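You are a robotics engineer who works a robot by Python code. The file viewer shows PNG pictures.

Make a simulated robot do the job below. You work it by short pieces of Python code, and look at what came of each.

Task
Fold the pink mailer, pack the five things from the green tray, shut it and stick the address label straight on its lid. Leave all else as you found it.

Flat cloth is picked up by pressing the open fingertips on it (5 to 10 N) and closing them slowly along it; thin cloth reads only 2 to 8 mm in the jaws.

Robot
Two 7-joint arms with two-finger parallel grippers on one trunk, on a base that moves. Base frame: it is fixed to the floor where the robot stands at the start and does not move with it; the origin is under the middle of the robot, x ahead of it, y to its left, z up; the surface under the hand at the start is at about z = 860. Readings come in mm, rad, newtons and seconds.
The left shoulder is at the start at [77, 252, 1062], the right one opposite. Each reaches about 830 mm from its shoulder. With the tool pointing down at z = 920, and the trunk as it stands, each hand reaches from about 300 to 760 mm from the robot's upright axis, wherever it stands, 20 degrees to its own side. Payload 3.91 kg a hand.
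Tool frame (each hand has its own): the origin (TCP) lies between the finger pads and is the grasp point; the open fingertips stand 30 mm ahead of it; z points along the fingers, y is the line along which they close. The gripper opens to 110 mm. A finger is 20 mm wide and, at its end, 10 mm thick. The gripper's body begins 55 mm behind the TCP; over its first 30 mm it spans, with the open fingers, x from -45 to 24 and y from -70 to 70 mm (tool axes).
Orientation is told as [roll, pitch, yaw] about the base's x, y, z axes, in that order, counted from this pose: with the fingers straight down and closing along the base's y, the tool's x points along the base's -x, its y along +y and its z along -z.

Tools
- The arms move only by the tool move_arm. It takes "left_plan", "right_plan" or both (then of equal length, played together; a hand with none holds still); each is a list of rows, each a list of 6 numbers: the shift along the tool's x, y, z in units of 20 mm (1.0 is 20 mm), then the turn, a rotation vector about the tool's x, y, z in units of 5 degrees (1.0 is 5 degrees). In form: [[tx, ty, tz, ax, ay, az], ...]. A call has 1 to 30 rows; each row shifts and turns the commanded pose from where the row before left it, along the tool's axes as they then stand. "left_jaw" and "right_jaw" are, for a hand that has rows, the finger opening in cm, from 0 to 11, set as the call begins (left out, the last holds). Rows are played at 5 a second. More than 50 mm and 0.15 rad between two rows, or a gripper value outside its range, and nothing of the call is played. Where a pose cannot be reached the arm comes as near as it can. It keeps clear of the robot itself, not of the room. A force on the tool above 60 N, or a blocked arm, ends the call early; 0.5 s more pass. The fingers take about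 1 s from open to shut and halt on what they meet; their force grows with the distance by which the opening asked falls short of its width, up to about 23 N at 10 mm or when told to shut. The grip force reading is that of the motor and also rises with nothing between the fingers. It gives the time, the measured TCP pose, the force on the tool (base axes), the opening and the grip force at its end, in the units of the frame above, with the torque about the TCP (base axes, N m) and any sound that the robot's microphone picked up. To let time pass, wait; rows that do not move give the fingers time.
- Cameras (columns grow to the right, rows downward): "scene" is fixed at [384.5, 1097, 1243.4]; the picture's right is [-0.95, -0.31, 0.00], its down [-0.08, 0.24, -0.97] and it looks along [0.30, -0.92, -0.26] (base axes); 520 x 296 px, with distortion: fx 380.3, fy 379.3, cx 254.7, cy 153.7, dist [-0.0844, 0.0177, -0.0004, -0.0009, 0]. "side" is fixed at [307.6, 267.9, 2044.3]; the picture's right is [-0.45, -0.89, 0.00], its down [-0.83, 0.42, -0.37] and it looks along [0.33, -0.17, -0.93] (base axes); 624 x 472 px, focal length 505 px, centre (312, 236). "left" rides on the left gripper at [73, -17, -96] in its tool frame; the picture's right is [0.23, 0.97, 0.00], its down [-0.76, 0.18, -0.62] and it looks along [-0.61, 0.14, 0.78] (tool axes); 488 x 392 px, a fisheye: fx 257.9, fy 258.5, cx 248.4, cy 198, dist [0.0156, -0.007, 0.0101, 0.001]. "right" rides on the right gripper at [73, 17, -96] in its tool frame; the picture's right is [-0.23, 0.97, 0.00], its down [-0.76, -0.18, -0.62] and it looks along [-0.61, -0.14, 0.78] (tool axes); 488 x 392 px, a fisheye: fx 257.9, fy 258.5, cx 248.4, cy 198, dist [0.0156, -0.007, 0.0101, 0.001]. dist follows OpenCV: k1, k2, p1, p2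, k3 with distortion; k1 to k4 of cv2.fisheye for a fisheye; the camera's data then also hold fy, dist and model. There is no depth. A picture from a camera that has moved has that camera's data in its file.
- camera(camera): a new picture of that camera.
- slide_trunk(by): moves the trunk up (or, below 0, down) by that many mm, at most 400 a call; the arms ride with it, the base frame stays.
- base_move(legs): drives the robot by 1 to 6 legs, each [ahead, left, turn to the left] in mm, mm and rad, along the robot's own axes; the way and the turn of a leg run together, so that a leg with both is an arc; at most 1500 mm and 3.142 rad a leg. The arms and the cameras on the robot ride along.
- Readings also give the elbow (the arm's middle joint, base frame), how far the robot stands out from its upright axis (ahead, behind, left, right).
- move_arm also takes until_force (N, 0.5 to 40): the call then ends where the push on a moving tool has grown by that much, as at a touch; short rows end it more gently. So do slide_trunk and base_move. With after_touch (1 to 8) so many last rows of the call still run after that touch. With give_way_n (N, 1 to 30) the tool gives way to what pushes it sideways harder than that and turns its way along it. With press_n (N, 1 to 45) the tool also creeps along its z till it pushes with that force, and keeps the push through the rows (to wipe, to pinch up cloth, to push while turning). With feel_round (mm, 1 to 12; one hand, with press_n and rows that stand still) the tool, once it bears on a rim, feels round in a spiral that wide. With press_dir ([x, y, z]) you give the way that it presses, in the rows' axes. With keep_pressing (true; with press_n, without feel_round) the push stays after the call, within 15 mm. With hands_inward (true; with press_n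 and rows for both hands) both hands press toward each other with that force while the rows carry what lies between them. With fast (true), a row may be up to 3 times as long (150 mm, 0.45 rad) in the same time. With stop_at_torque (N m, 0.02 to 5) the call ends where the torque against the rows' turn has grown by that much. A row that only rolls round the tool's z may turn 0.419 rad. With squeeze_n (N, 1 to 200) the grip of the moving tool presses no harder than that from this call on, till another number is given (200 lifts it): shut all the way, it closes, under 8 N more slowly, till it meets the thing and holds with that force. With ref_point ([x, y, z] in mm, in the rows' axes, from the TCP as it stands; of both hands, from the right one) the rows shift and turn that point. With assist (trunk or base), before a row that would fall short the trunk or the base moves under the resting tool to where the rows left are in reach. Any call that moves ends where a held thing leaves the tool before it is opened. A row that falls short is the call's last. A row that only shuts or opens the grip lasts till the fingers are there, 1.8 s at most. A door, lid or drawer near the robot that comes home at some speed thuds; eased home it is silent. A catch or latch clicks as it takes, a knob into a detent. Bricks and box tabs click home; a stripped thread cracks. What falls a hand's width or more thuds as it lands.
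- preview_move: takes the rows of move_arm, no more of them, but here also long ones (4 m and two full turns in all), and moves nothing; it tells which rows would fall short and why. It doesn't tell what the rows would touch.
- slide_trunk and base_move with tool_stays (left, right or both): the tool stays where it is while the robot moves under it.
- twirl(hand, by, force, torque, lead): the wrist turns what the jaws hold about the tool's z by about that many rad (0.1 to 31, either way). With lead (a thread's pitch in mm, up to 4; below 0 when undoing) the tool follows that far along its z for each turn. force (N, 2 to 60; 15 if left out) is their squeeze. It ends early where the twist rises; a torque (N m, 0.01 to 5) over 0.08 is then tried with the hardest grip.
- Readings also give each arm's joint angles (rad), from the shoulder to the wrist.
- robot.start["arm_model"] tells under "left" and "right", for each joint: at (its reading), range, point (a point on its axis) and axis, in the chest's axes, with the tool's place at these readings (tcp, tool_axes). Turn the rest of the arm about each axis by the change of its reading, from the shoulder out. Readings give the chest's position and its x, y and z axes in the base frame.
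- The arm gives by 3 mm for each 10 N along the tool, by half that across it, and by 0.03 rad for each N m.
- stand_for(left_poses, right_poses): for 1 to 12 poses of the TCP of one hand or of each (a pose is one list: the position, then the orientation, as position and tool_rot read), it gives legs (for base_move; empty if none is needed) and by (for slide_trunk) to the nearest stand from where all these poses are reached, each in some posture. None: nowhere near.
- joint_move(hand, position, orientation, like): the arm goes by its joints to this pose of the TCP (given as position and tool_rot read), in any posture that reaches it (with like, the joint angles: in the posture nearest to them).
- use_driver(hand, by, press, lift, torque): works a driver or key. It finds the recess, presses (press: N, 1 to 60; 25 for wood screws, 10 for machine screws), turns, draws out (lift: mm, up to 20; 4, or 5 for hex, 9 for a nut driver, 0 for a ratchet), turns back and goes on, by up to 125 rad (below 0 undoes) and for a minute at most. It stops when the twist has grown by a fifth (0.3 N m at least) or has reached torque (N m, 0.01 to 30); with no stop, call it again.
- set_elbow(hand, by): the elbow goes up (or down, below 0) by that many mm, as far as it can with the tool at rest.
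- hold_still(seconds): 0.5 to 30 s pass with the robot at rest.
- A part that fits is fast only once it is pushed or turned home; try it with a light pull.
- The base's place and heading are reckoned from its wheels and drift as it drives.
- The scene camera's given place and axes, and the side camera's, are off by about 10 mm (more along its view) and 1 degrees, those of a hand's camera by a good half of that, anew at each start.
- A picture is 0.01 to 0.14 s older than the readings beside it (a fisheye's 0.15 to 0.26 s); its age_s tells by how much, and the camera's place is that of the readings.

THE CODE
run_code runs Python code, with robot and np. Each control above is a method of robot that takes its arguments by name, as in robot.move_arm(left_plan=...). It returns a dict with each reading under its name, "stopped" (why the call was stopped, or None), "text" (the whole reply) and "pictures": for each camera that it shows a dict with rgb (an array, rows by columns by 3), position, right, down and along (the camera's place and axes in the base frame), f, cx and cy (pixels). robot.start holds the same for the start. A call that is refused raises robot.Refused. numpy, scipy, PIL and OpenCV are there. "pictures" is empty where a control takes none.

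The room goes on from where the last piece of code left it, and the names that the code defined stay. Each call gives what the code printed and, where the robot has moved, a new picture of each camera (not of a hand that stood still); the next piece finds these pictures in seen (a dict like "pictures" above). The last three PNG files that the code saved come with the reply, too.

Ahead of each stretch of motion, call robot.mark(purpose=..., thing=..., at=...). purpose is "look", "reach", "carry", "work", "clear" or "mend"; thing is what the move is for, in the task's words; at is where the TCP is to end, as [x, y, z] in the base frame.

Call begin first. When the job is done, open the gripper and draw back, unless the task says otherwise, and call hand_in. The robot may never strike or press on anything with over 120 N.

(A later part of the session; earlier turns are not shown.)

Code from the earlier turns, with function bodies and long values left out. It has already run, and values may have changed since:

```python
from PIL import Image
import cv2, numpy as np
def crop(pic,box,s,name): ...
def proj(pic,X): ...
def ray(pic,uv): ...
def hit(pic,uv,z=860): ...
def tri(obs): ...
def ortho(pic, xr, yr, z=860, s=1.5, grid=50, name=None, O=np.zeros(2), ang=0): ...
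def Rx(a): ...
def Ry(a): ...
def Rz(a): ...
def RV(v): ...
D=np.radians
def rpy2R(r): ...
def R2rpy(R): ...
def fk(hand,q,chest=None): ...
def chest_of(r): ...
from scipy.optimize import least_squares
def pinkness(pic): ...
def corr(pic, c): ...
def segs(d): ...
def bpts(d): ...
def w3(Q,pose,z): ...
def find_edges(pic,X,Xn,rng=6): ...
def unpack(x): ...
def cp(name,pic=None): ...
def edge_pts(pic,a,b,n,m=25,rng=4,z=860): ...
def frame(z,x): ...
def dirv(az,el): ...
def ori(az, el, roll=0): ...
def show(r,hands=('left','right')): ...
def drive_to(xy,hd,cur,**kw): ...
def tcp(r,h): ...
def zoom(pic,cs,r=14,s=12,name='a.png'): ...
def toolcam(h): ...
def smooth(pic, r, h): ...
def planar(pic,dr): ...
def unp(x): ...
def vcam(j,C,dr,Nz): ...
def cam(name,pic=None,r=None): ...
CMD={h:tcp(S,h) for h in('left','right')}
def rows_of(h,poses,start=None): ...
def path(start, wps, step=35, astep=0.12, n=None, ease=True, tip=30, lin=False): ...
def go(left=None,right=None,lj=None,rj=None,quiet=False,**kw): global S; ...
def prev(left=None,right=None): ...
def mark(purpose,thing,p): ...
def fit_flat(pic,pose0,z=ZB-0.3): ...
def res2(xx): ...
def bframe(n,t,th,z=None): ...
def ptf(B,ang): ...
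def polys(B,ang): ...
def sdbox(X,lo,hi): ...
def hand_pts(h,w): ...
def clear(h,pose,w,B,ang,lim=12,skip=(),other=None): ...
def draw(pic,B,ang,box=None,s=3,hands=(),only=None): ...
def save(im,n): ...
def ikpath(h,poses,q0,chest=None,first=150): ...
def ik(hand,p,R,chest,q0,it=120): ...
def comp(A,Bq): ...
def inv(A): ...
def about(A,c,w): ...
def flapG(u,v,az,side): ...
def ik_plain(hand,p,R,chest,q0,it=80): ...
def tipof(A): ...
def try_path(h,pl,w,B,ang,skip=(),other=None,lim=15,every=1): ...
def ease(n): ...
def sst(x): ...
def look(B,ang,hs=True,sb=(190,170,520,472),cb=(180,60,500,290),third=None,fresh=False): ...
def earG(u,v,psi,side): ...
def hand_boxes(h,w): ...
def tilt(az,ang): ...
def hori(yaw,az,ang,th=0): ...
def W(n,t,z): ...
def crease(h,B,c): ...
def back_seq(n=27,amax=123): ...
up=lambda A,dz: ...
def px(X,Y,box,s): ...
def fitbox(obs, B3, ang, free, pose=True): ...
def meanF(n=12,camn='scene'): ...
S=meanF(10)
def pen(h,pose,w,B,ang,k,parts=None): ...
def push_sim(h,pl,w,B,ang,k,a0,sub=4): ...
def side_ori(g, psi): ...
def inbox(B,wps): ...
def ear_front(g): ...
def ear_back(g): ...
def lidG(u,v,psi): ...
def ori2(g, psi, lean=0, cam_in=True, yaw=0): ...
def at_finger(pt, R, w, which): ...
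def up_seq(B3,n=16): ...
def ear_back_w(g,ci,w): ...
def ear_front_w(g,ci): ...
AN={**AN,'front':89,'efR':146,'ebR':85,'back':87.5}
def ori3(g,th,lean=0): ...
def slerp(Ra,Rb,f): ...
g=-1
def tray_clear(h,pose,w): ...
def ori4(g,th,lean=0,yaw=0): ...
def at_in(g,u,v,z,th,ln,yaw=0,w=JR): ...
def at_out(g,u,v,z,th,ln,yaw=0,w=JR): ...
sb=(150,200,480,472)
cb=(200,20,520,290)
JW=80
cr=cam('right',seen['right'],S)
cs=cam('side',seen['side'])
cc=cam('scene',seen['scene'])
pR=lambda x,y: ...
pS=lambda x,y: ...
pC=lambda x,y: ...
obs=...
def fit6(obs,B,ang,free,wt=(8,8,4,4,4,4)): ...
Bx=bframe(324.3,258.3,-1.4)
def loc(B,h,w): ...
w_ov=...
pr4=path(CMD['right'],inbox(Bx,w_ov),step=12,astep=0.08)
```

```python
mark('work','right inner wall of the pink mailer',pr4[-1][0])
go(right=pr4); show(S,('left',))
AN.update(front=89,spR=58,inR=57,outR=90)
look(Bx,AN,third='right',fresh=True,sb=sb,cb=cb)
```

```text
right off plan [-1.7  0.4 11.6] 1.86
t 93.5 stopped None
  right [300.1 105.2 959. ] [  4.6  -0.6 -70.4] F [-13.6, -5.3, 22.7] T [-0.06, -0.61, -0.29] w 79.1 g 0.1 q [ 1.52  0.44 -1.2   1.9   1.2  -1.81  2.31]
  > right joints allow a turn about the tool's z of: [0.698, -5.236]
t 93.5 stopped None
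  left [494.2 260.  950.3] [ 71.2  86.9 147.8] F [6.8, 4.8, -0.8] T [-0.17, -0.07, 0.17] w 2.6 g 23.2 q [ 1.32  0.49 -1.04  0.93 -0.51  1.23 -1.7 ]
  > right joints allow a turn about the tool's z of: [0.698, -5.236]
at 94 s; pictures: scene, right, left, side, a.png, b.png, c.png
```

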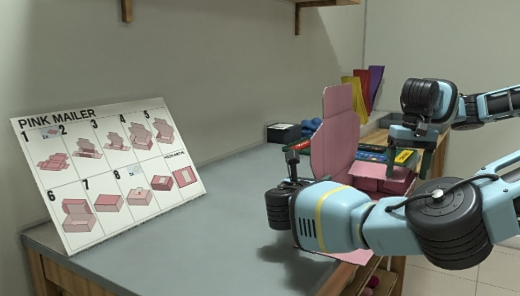

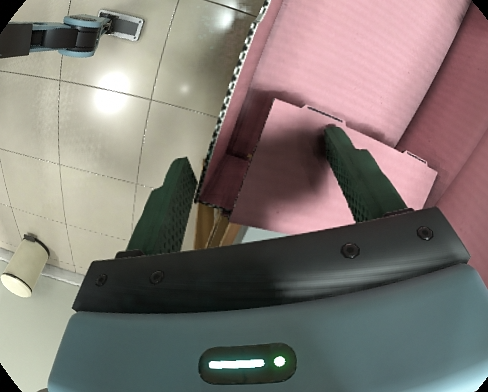

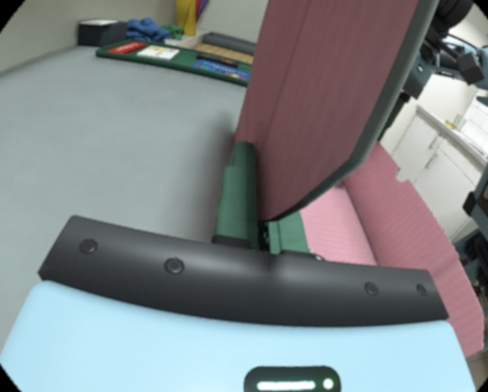

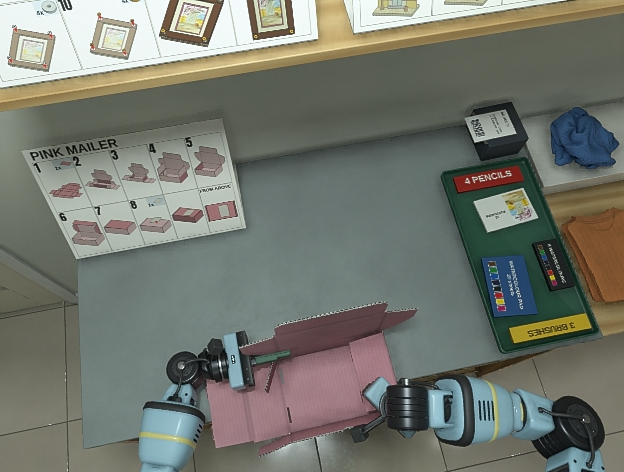

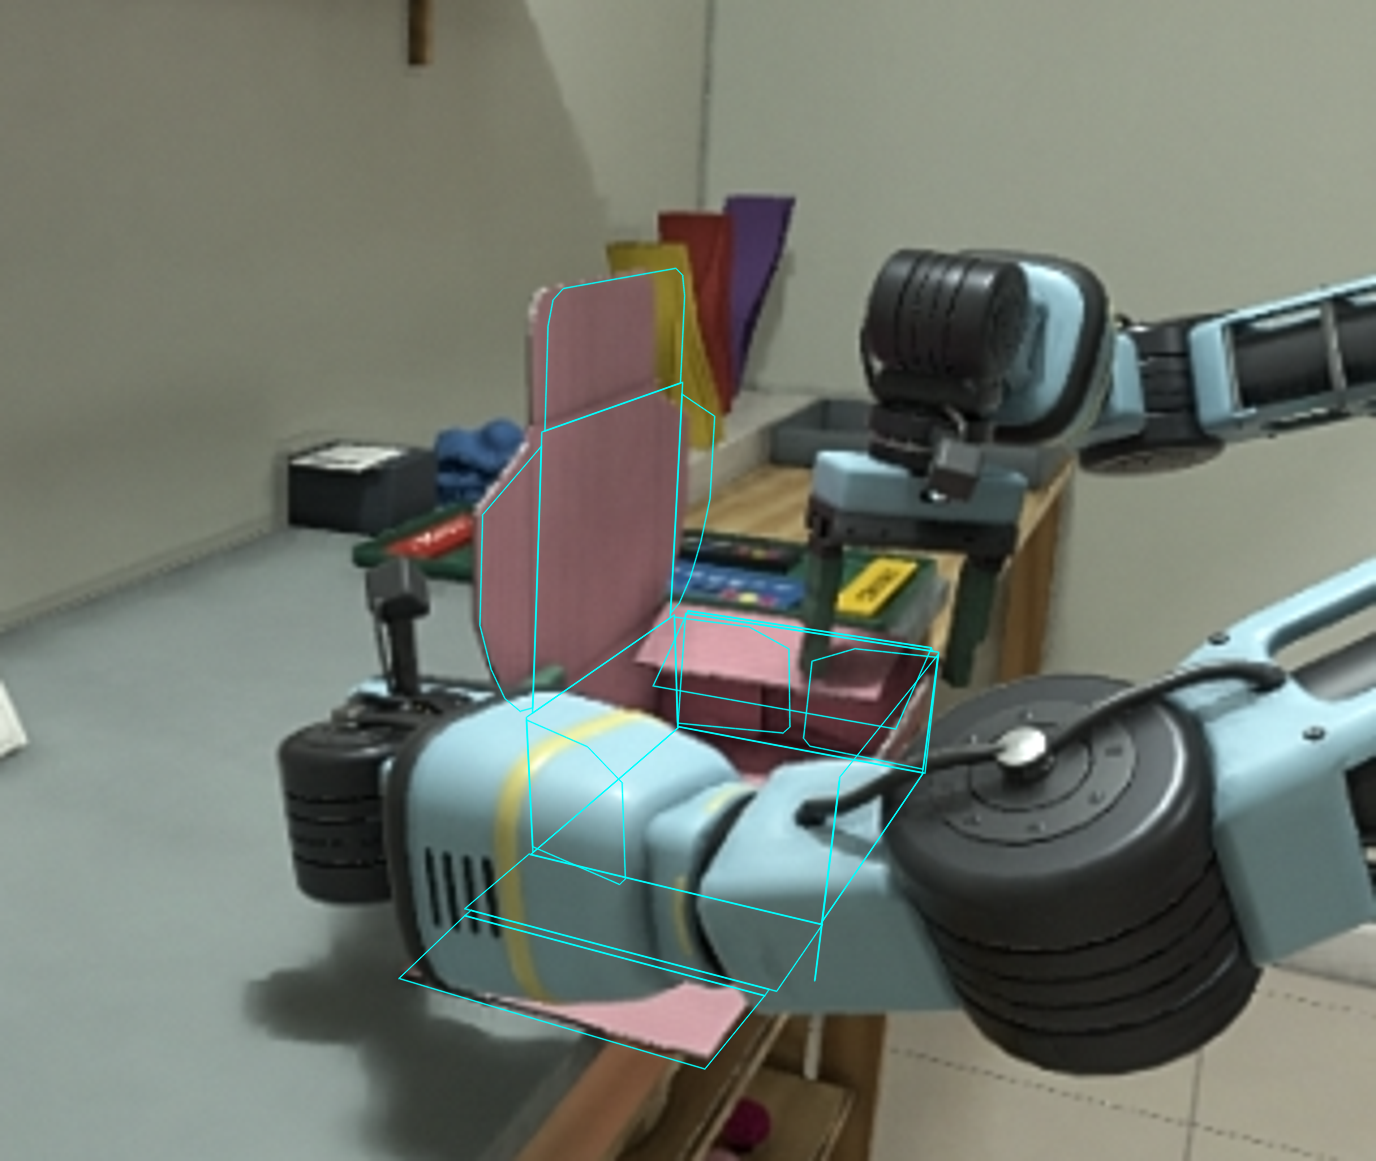

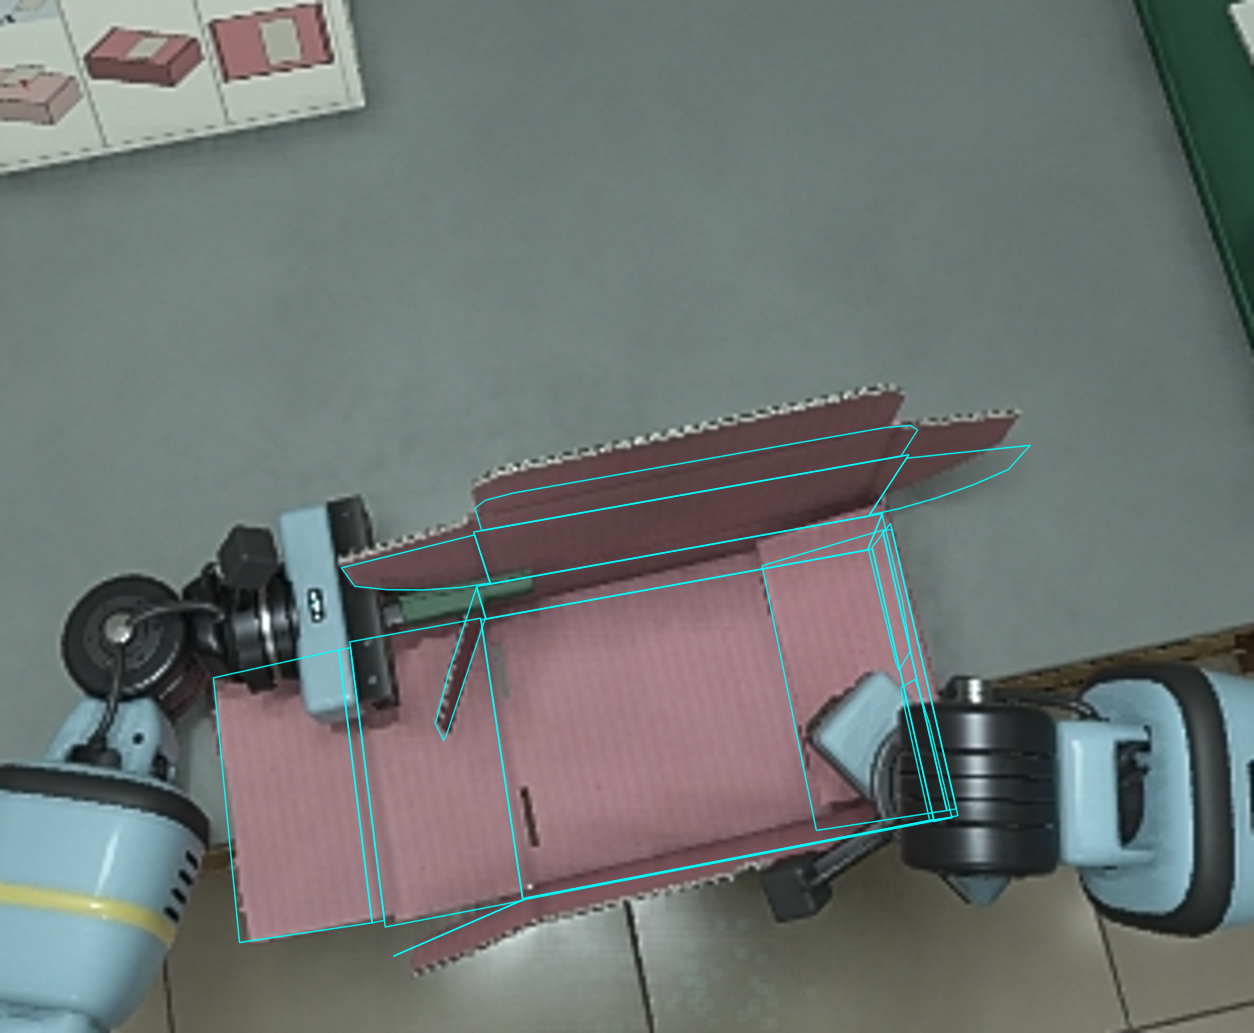

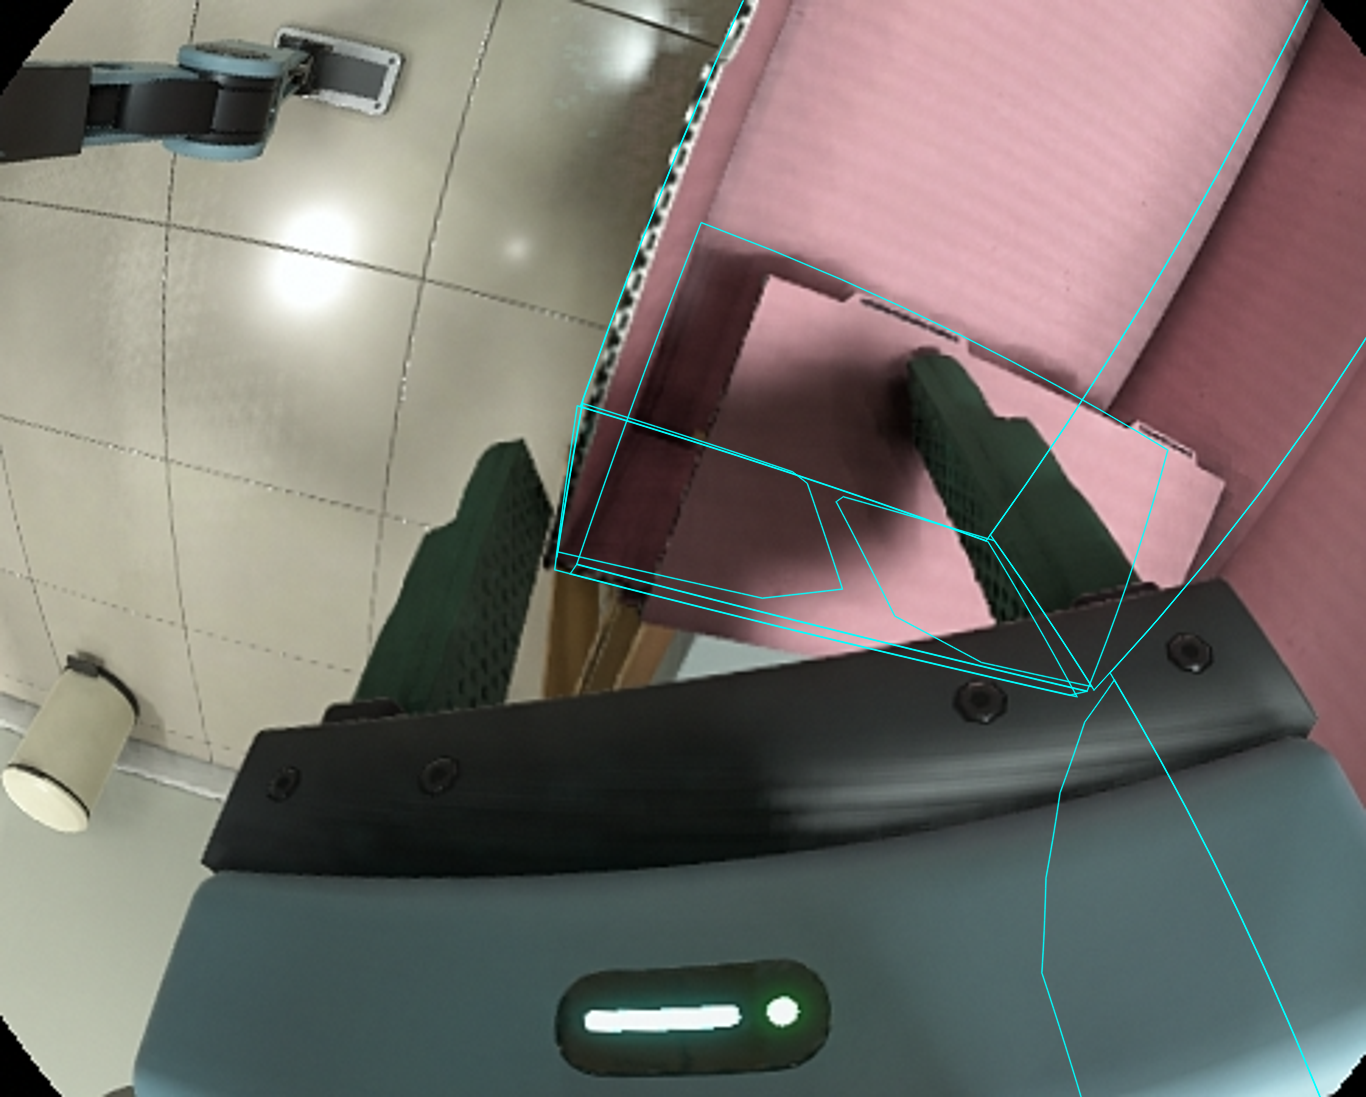

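```python
CMD['right']=pr4[-1]
Image.fromarray(seen['right']['rgb'][60:260,180:460]).resize((1400,1000),Image.LANCZOS).save('a.png')
Image.fromarray(seen['side']['rgb'][290:470,195:435]).resize((1440,1080),Image.LANCZOS).save('b.png')
Image.fromarray(seen['scene']['rgb'][130:230,330:450]).resize((1440,1200),Image.LANCZOS).save('c.png')
```

```text
at 94 s; pictures: a.png, b.png, c.png
```

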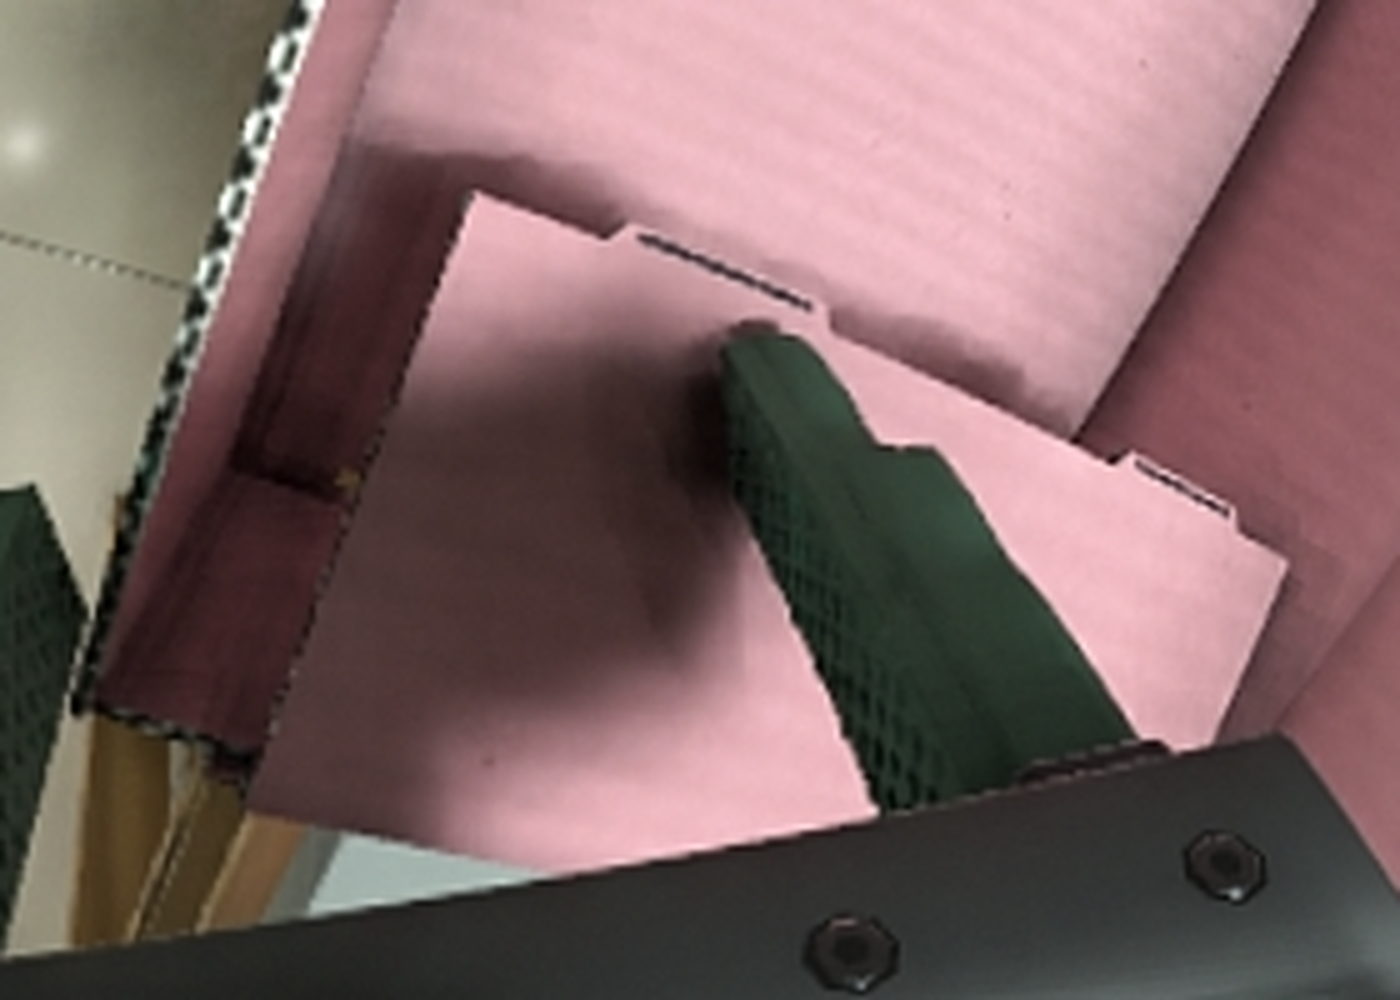

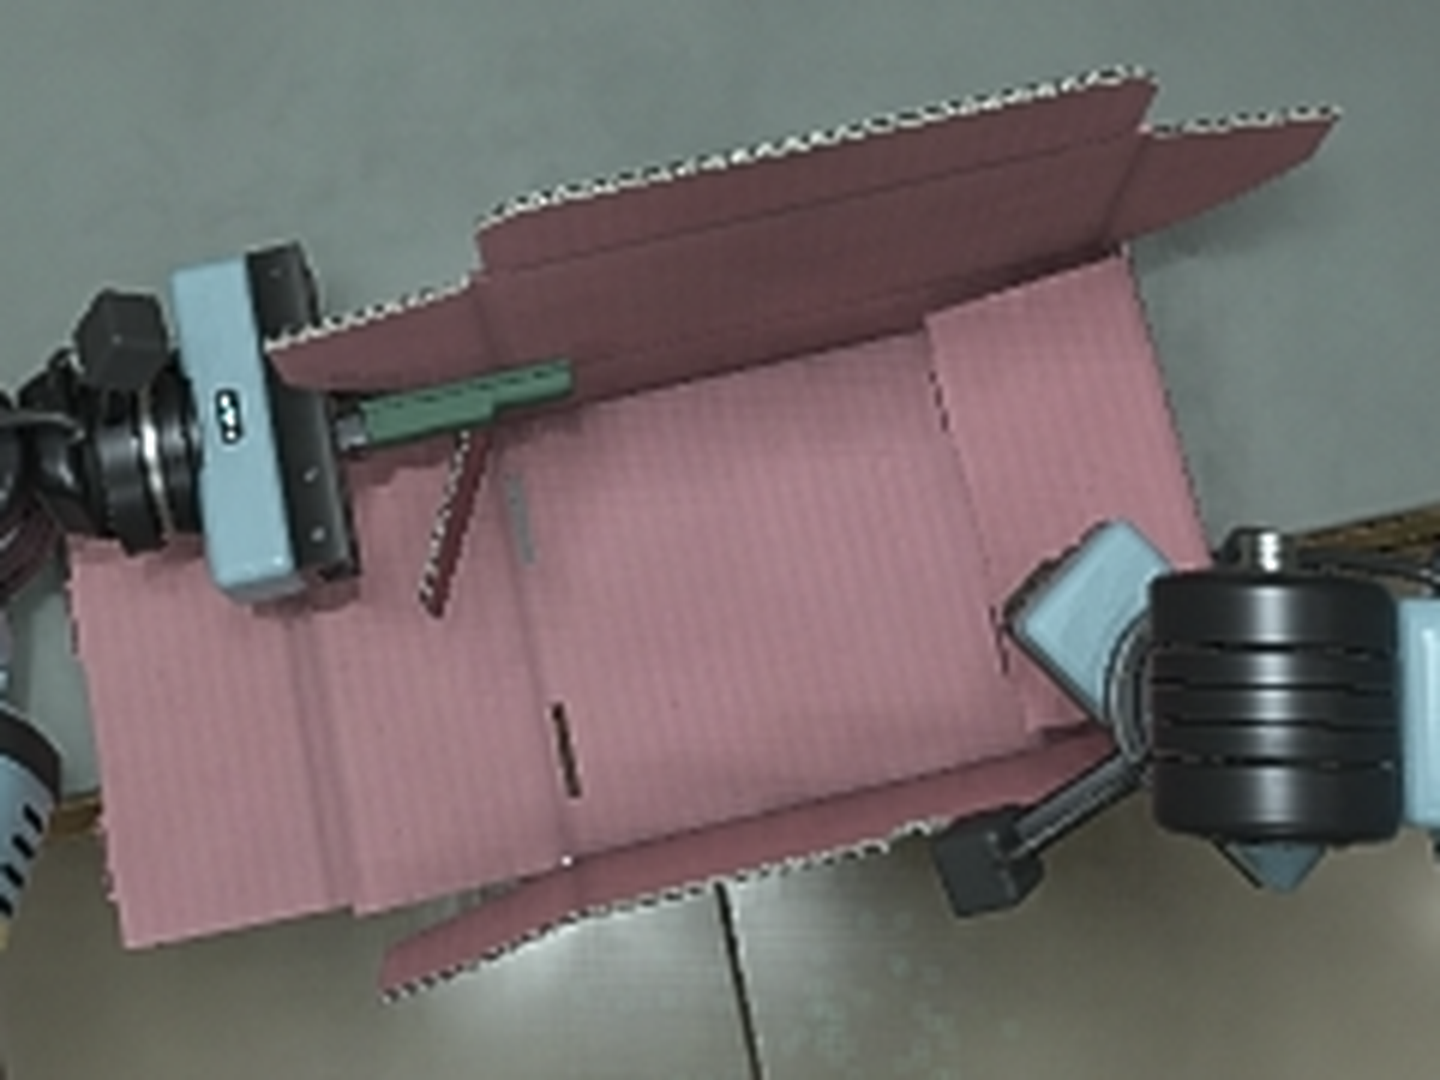

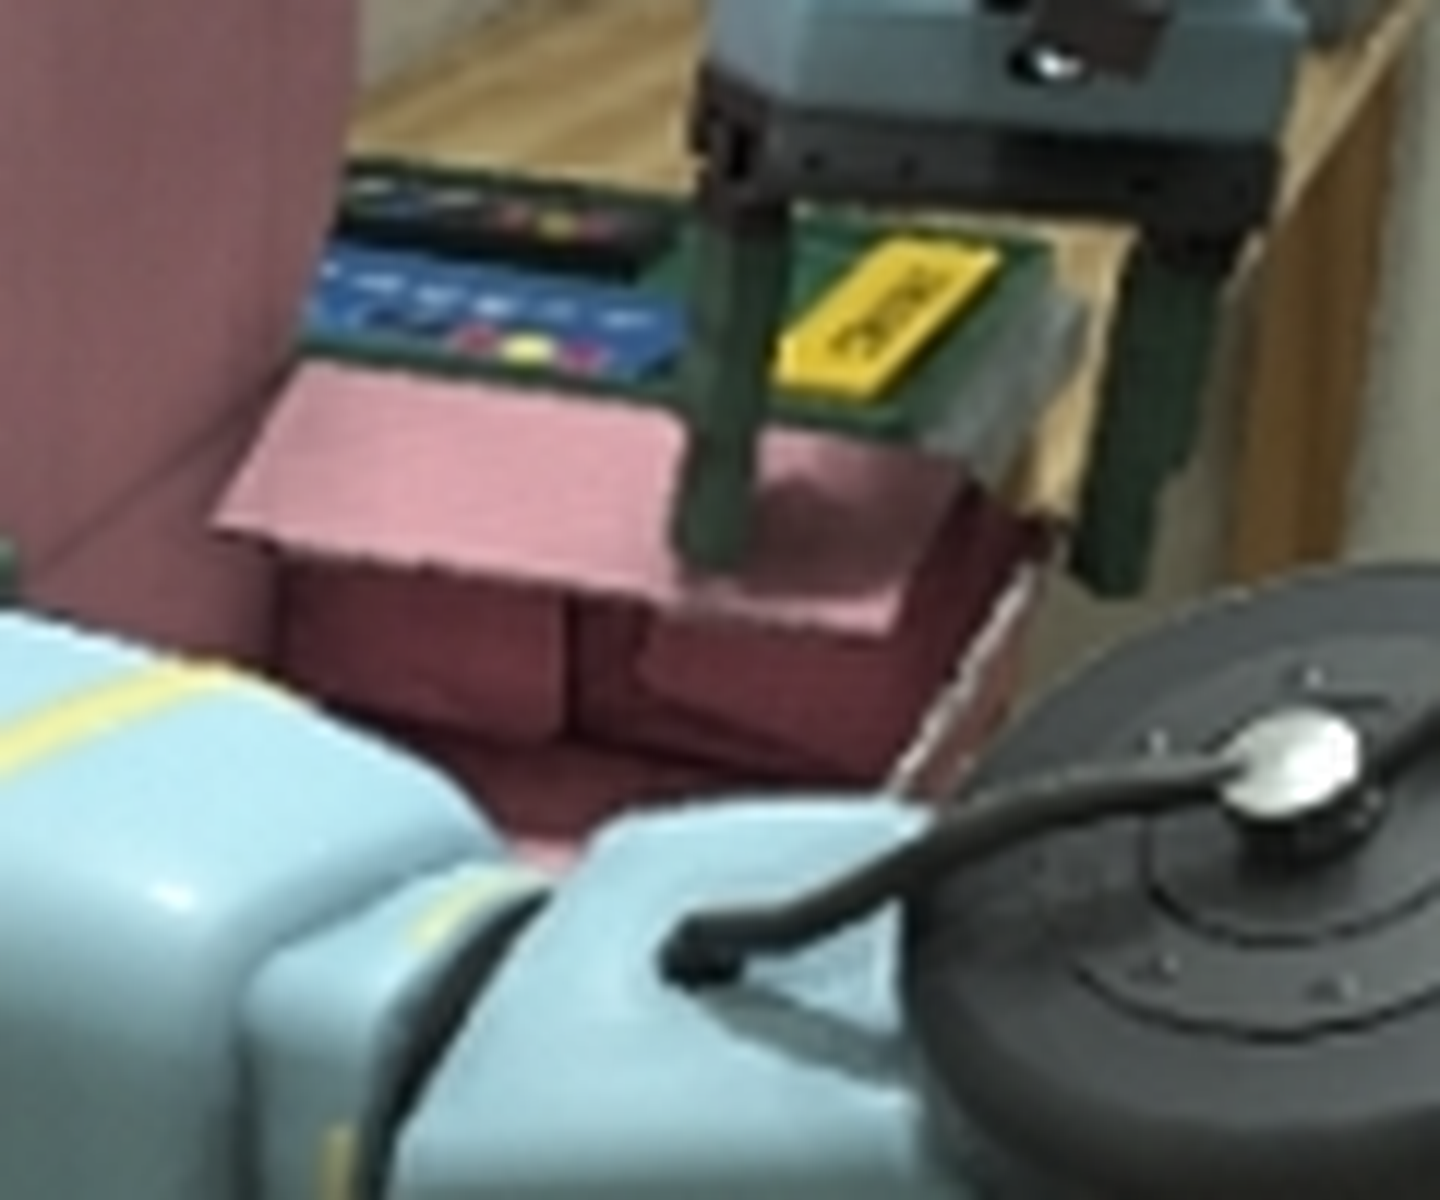

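```python
cr=cam('right',seen['right'],S); cs=cam('side',seen['side']); cc=cam('scene',seen['scene'])
pR=lambda x,y:np.array([180+x/5-0.5,60+y/5-0.5]); pS=lambda x,y:np.array([195+x/6-0.5,290+y/6-0.5]); pC=lambda x,y:np.array([330+x/12-0.5,130+y/12-0.5])
obs=[(cr,'inR',(-73.5,-281.5),pR(472,192)),(cr,'inR',(73.5,-281.5),pR(1287,565)),(cr,'inR',(-76.5,-206.5),pR(250,795)),(cr,'front',(-157.5,-117.5),pR(82,708)),(cr,'bot',(-78,-116),pR(232,462)),
 (cs,'inR',(73.5,-281.5),pS(926,320)),(cs,'inR',(-73.5,-281.5),pS(1030,735)),(cs,'inR',(76.5,-206.5),pS(1120,257)),(cs,'front',(-157.5,117.5),pS(570,920)),
 (cs,'outL',(-80,199.5),pS(358,914)),(cs,'inL',(-73.5,281.5),pS(127,947)),(cs,'inL',(73.5,281.5),pS(70,540)),(cs,'bot',(-41,114.3),pS(567,750)),(cs,'bot',(41,114.3),pS(522,518)),
 (cc,'inR',(73.5,-281.5),pC(215,525)),(cc,'inR',(-73.5,-281.5),pC(888,635)),(cc,'front',(-157.5,-117.5),pC(1060,520)),(cc,'inR',(76.5,-206.5),pC(305,368)),(cs,'back',(157,-117.5),pS(1122,245))]
b3,a3=fitbox(obs,np.array([333,254,0.8]),{**AN,'outR':90,'spR':30,'inR':72,'front':76,'back':88},['outR','spR','inR','front','back'])
B6,a6=fit6(obs,bframe(*b3),a3,['outR','spR','inR','front','back'])
Bj=bframe(*b3); loc(Bj,'right',JW); loc(Bx,'right',JW)
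for w,th,yw,ln,v in((80,40,58,0,114),(80,44,58,0,114),(80,44,58,-12,114),(95,38,66,0,112),(95,38,66,-12,112),(95,40,60,-10,114)):
    q=inbox(Bx,[at_out(g,-86,v,68,th,ln,yw,w)])[0]; pz=(q[0]-30*q[1][:,2],q[1]); o=ikpath('right',[pz],S['right_joint angles'])[0]
    Rb=Bx[1].T@q[1]; print(w,th,yw,ln,((q[0]-Bx[0])@Bx[1]+Rb[:,1]*w/2).round(0),o[0].round(2),round(o[1],1),round(o[2],2))
```

```text
box [335.6 255.9   1.1] {'outR': 89.3, 'spR': 42.1, 'inR': 63.0, 'front': 76.4, 'back': 89.7} res [-0.8, 0.4, 0.4, -0.7, -1.5, 0.1, -0.7, 2.6, -0.3, -0.5, -1.0, -1.3, -1.1, -1.2, -0.6, -1.0, 1.8, -1.5, -0.8, -0.2, -0.5, 0.1, -0.8, -1.1, -0.6, -0.8, -0.4, 0.4, -0.9, 0.1, -0.3, -0.2, 0.5, -0.9, -0.8, -0.1, -1.4, 0.2]
d [ 0.2 -0.2 -3.  -1.4 -0.1  0. ] {'outR': 87.9, 'spR': 42.7, 'inR': 62.4, 'front': 76.3, 'back': 89.5} res [-0.8, 0.5, 0.4, -0.6, -1.5, 0.0, -0.2, 0.2, -0.1, -0.4, -1.0, -1.3, -1.1, -1.2, -0.6, -1.0, 1.1, -1.2, -0.3, -0.3, 0.4, -0.0, 0.1, -0.7, -0.4, -0.7, -0.2, 0.6, -0.9, 0.1, -0.3, -0.1, 0.4, -0.6, -0.9, -0.1, -2.2, 0.3]
right tip [-69.8 -77.9  67.8] pads [-103.3  -99.5   64.6] [-36.3 -56.3  71. ] z [ 0.07  0.03 -1.  ]
right tip [-55.  -83.   67.8] pads [ -87.5 -106.    64.6] [-22.4 -60.   71. ] z [ 0.07  0.04 -1.  ]
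80 40 58 0 [-34. -82. 119.] [ 1.14  0.67 -0.96  2.38  0.63 -1.54  2.35] 0.0 0.13
80 44 58 0 [-37. -84. 124.] [ 1.01  0.64 -0.86  2.42  0.53 -1.53  2.27] 0.0 0.1
80 44 58 -12 [-37. -84. 124.] [ 0.99  0.75 -0.78  2.36  0.81 -1.28  2.16] 0.0 0.16
95 38 66 0 [-18. -82. 126.] [ 1.21  0.6  -1.01  2.35  0.6  -1.66  2.5 ] 0.0 0.17
95 38 66 -12 [-18. -82. 126.] [ 1.12  0.69 -0.87  2.32  0.8  -1.44  2.35] 0.0 0.19
95 40 60 -10 [-23. -78. 129.] [ 1.12  0.73 -0.88  2.33  0.82 -1.38  2.27] 0.0 0.18
at 94 s; pictures: none, as the robot has not moved
```

```python
Bx=bframe(333.6,255.3,0.6)
w_fx=[at_out(g,-100,101,66,8,0,56,JW),at_out(g,-100,107,68,26,-3,57,JW),at_out(g,-99,112,68,42,-8,58,JW),at_out(g,-93,112,68,43,-8,58,JW),at_out(g,-87,112,68,42,-8,58,JW)]
pr5=path(CMD['right'],inbox(Bx,w_fx),step=6,astep=0.10)
for q in pr5:
    p,R=tipof(q); Rb=Bx[1].T@R; c=(p-Bx[0])@Bx[1]; print((c-Rb[:,1]*40).round(0),(c+Rb[:,1]*40).round(0))
r=prev(right=pr5)
if 'every row' in r['text']:
    mark('mend','front wall of the pink mailer',pr5[-1][0])
    go(right=pr5); show(S,('left',))
    AN.update(front=88,spR=20,inR=25,outR=90,back=89,lid=0)
    look(Bx,AN,third='right',fresh=True,sb=sb,cb=cb)
```

```text
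[ -99. -101.   56.] [-33. -56.  61.]
[-100. -101.   59.] [-33. -56.  66.]
[-100. -101.   63.] [-34. -56.  72.]
[-100. -101.   66.] [-34. -57.  78.]
[-100. -102.   67.] [-36. -59.  86.]
[-100. -104.   68.] [-37. -62.  93.]
[-100. -106.   68.] [-39. -66. 100.]
[-100. -108.   68.] [-41. -70. 106.]
[-100. -110.   69.] [-44. -74. 113.]
[-100. -111.   69.] [-47. -78. 118.]
[ -99. -112.   68.] [-48. -81. 122.]
[ -92. -112.   68.] [-43. -81. 123.]
[ -89. -112.   68.] [-39. -81. 122.]
[ -87. -112.   68.] [-37. -80. 122.]
every row is in reach
right off plan [ 0.2 -1.   1.1] 0.06
t 96.8 stopped None
  right [285.8  75.4 979.2] [ 42.2   5.9 -66.2] F [-2.5, -0.4, 0.2] T [-0.08, 0.06, 0.02] w 79.7 g 0.7 q [ 1.27  0.84 -1.08  2.33  0.83 -1.2   2.31]
  > right joints allow a turn about the tool's z of: [1.745, -6.283]
t 96.8 stopped None
  left [493.8 256.7 951.6] [ 71.4  86.7 147.4] F [1.4, 0.3, -0.1] T [-0.1, 0.09, 0.08] w 2.6 g 22.9 q [ 1.32  0.49 -1.04  0.94 -0.51  1.23 -1.69]
  > right joints allow a turn about the tool's z of: [1.745, -6.283]
at 97 s; pictures: scene, right, left, side, a.png, b.png, c.png
```

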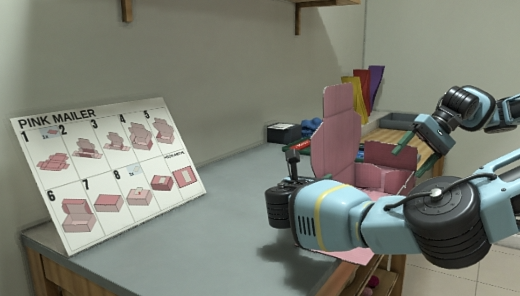

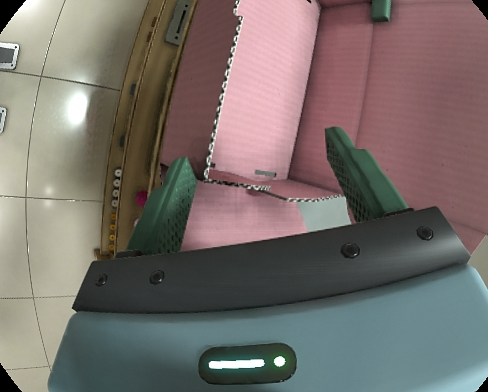

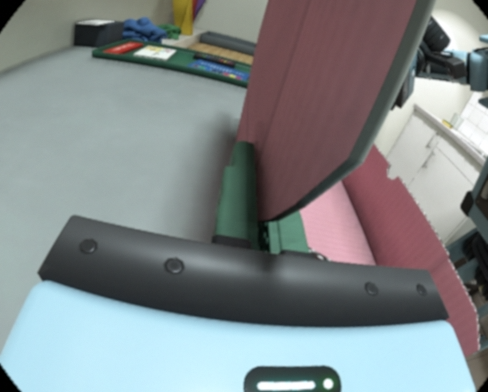

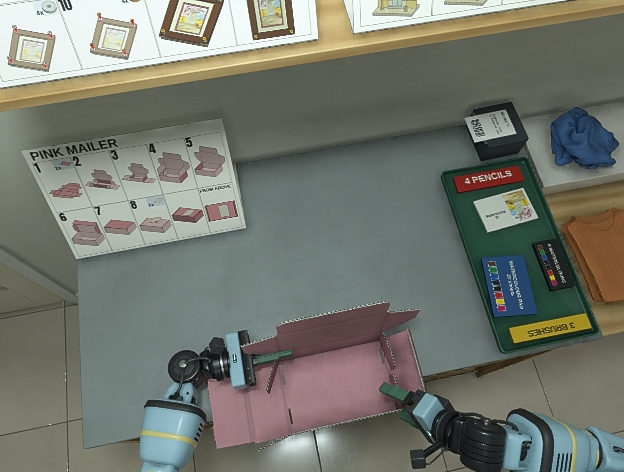

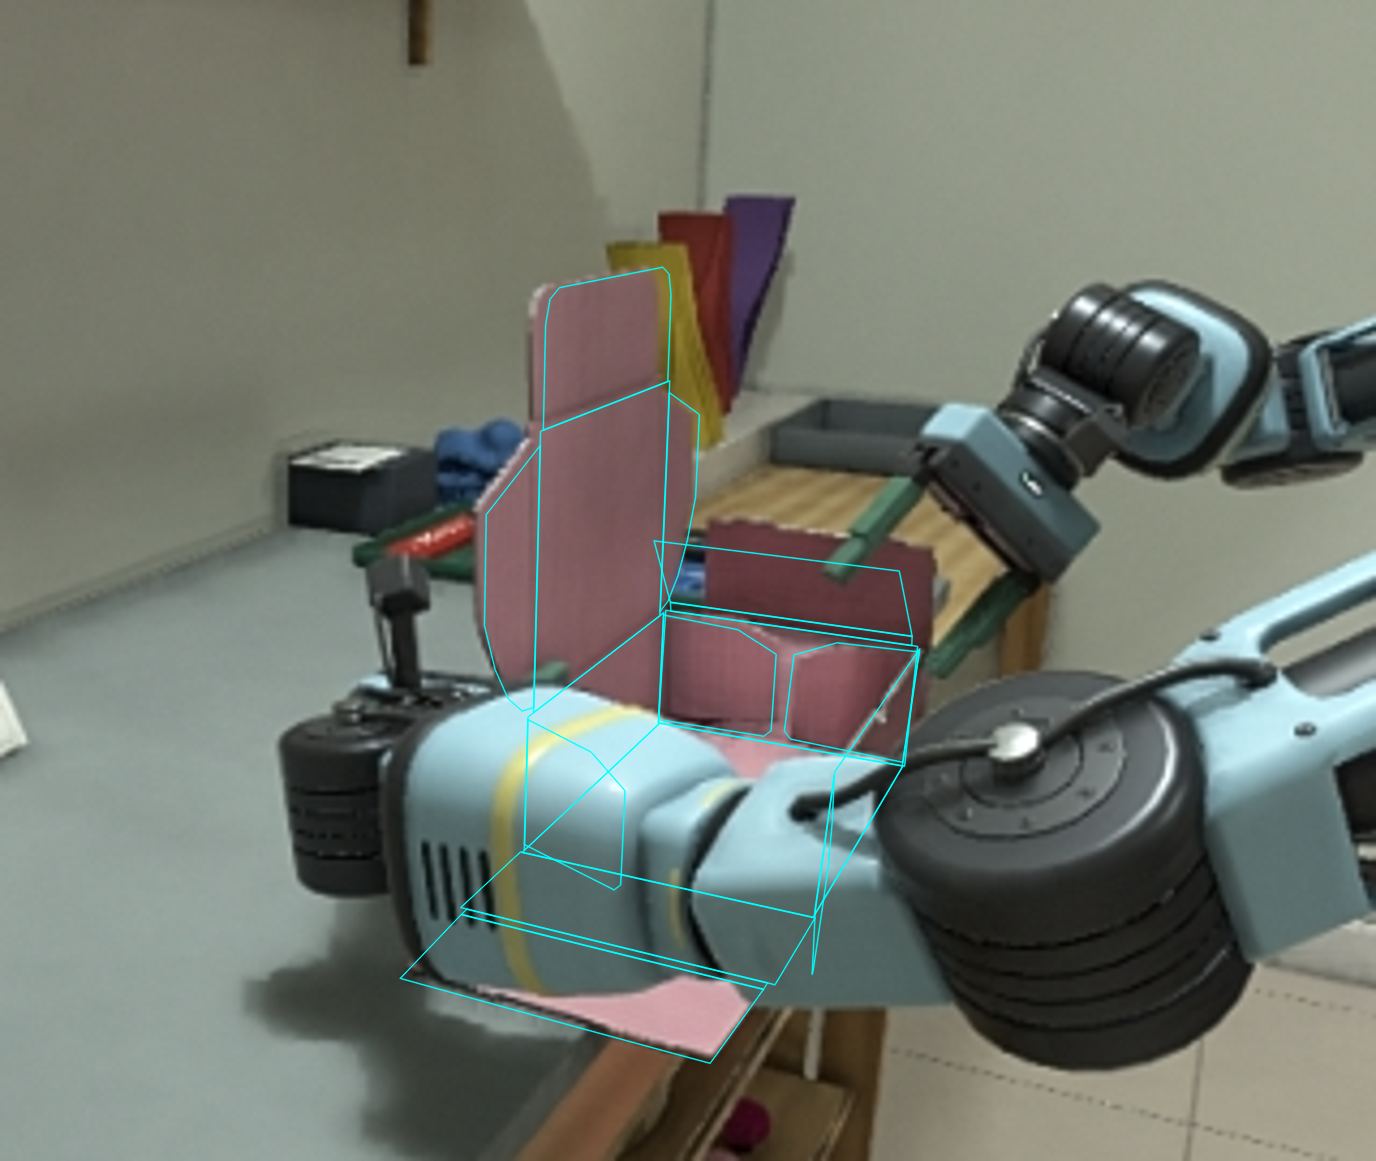

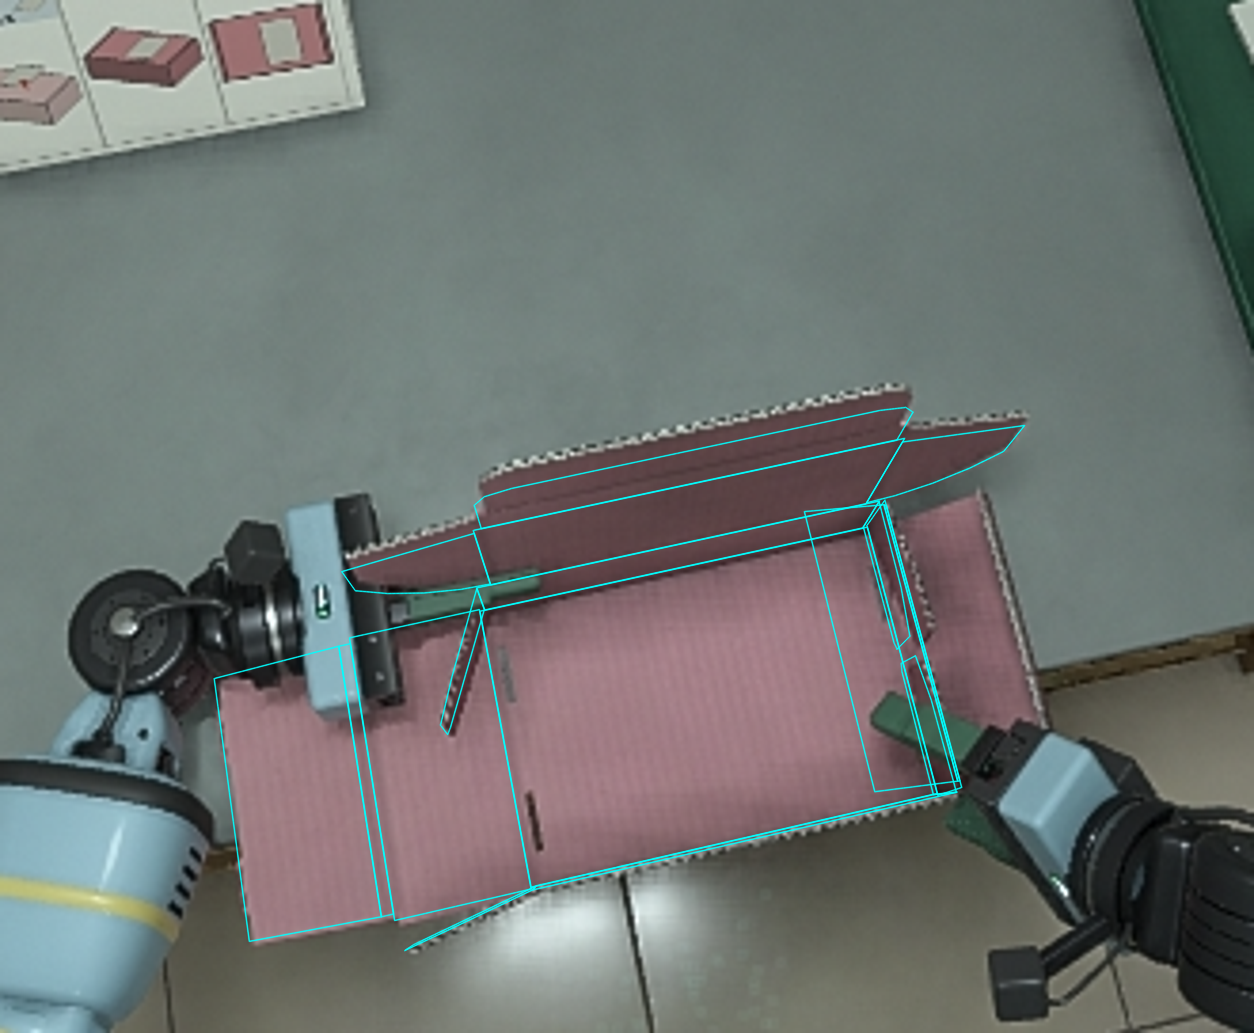

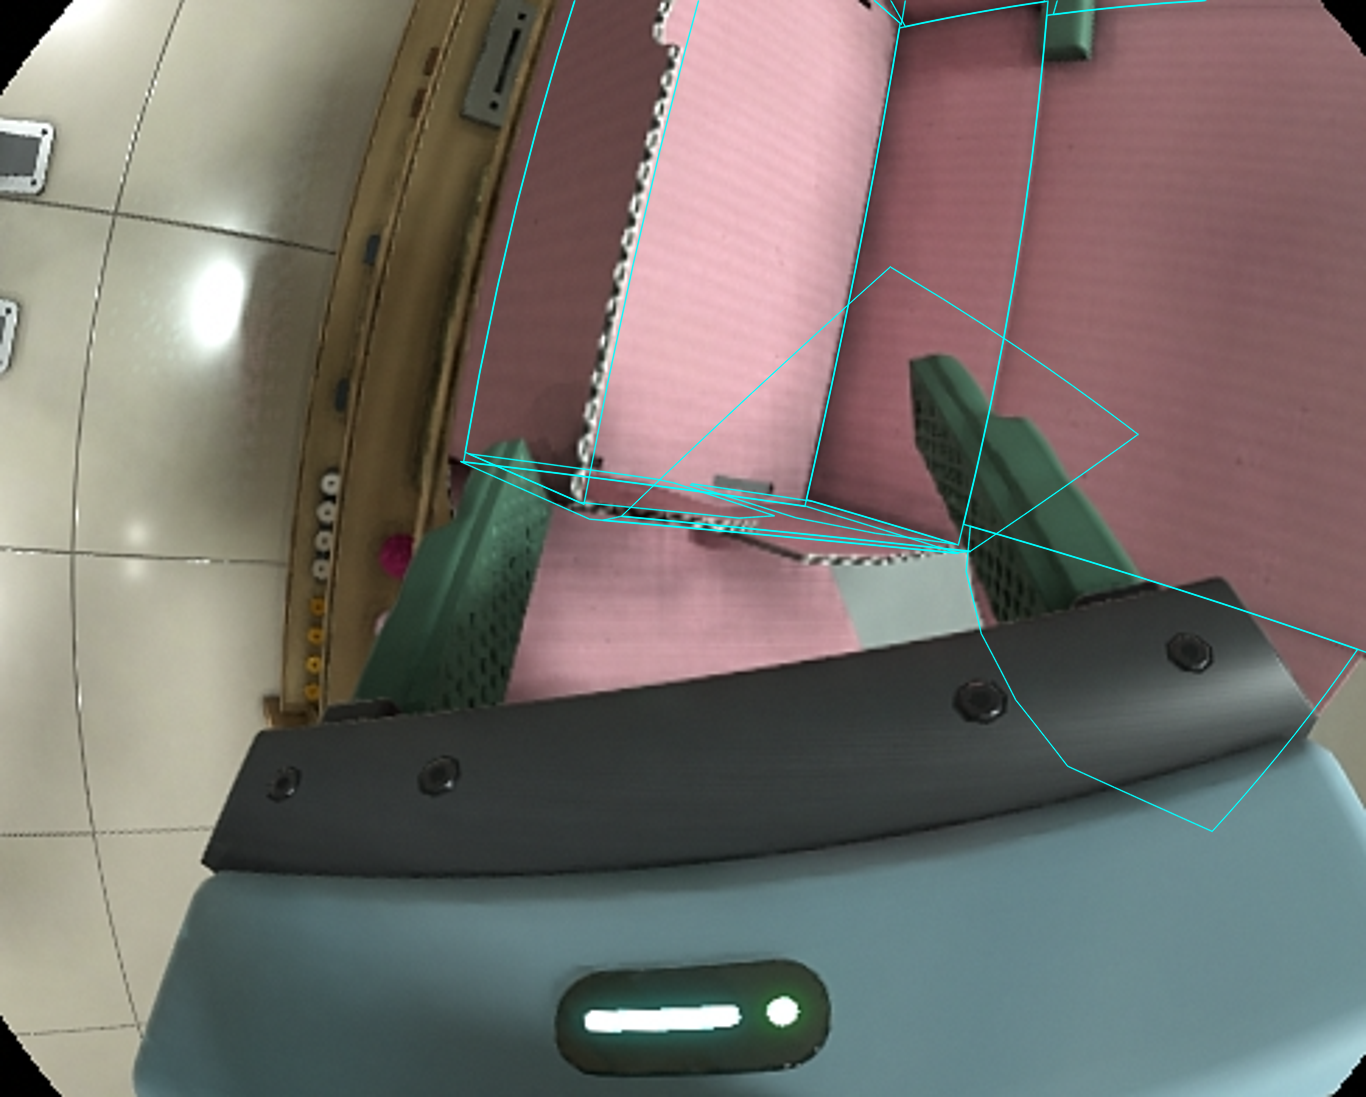

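```python
Image.fromarray(seen['right']['rgb'][100:280,140:420]).resize((1400,900),Image.LANCZOS).save('a.png')
Image.fromarray(seen['side']['rgb'][290:470,215:455]).resize((1440,1080),Image.LANCZOS).save('b.png')
Image.fromarray(seen['scene']['rgb'][110:210,340:460]).resize((1440,1200),Image.LANCZOS).save('c.png')
```

```text
at 97 s; pictures: a.png, b.png, c.png
```

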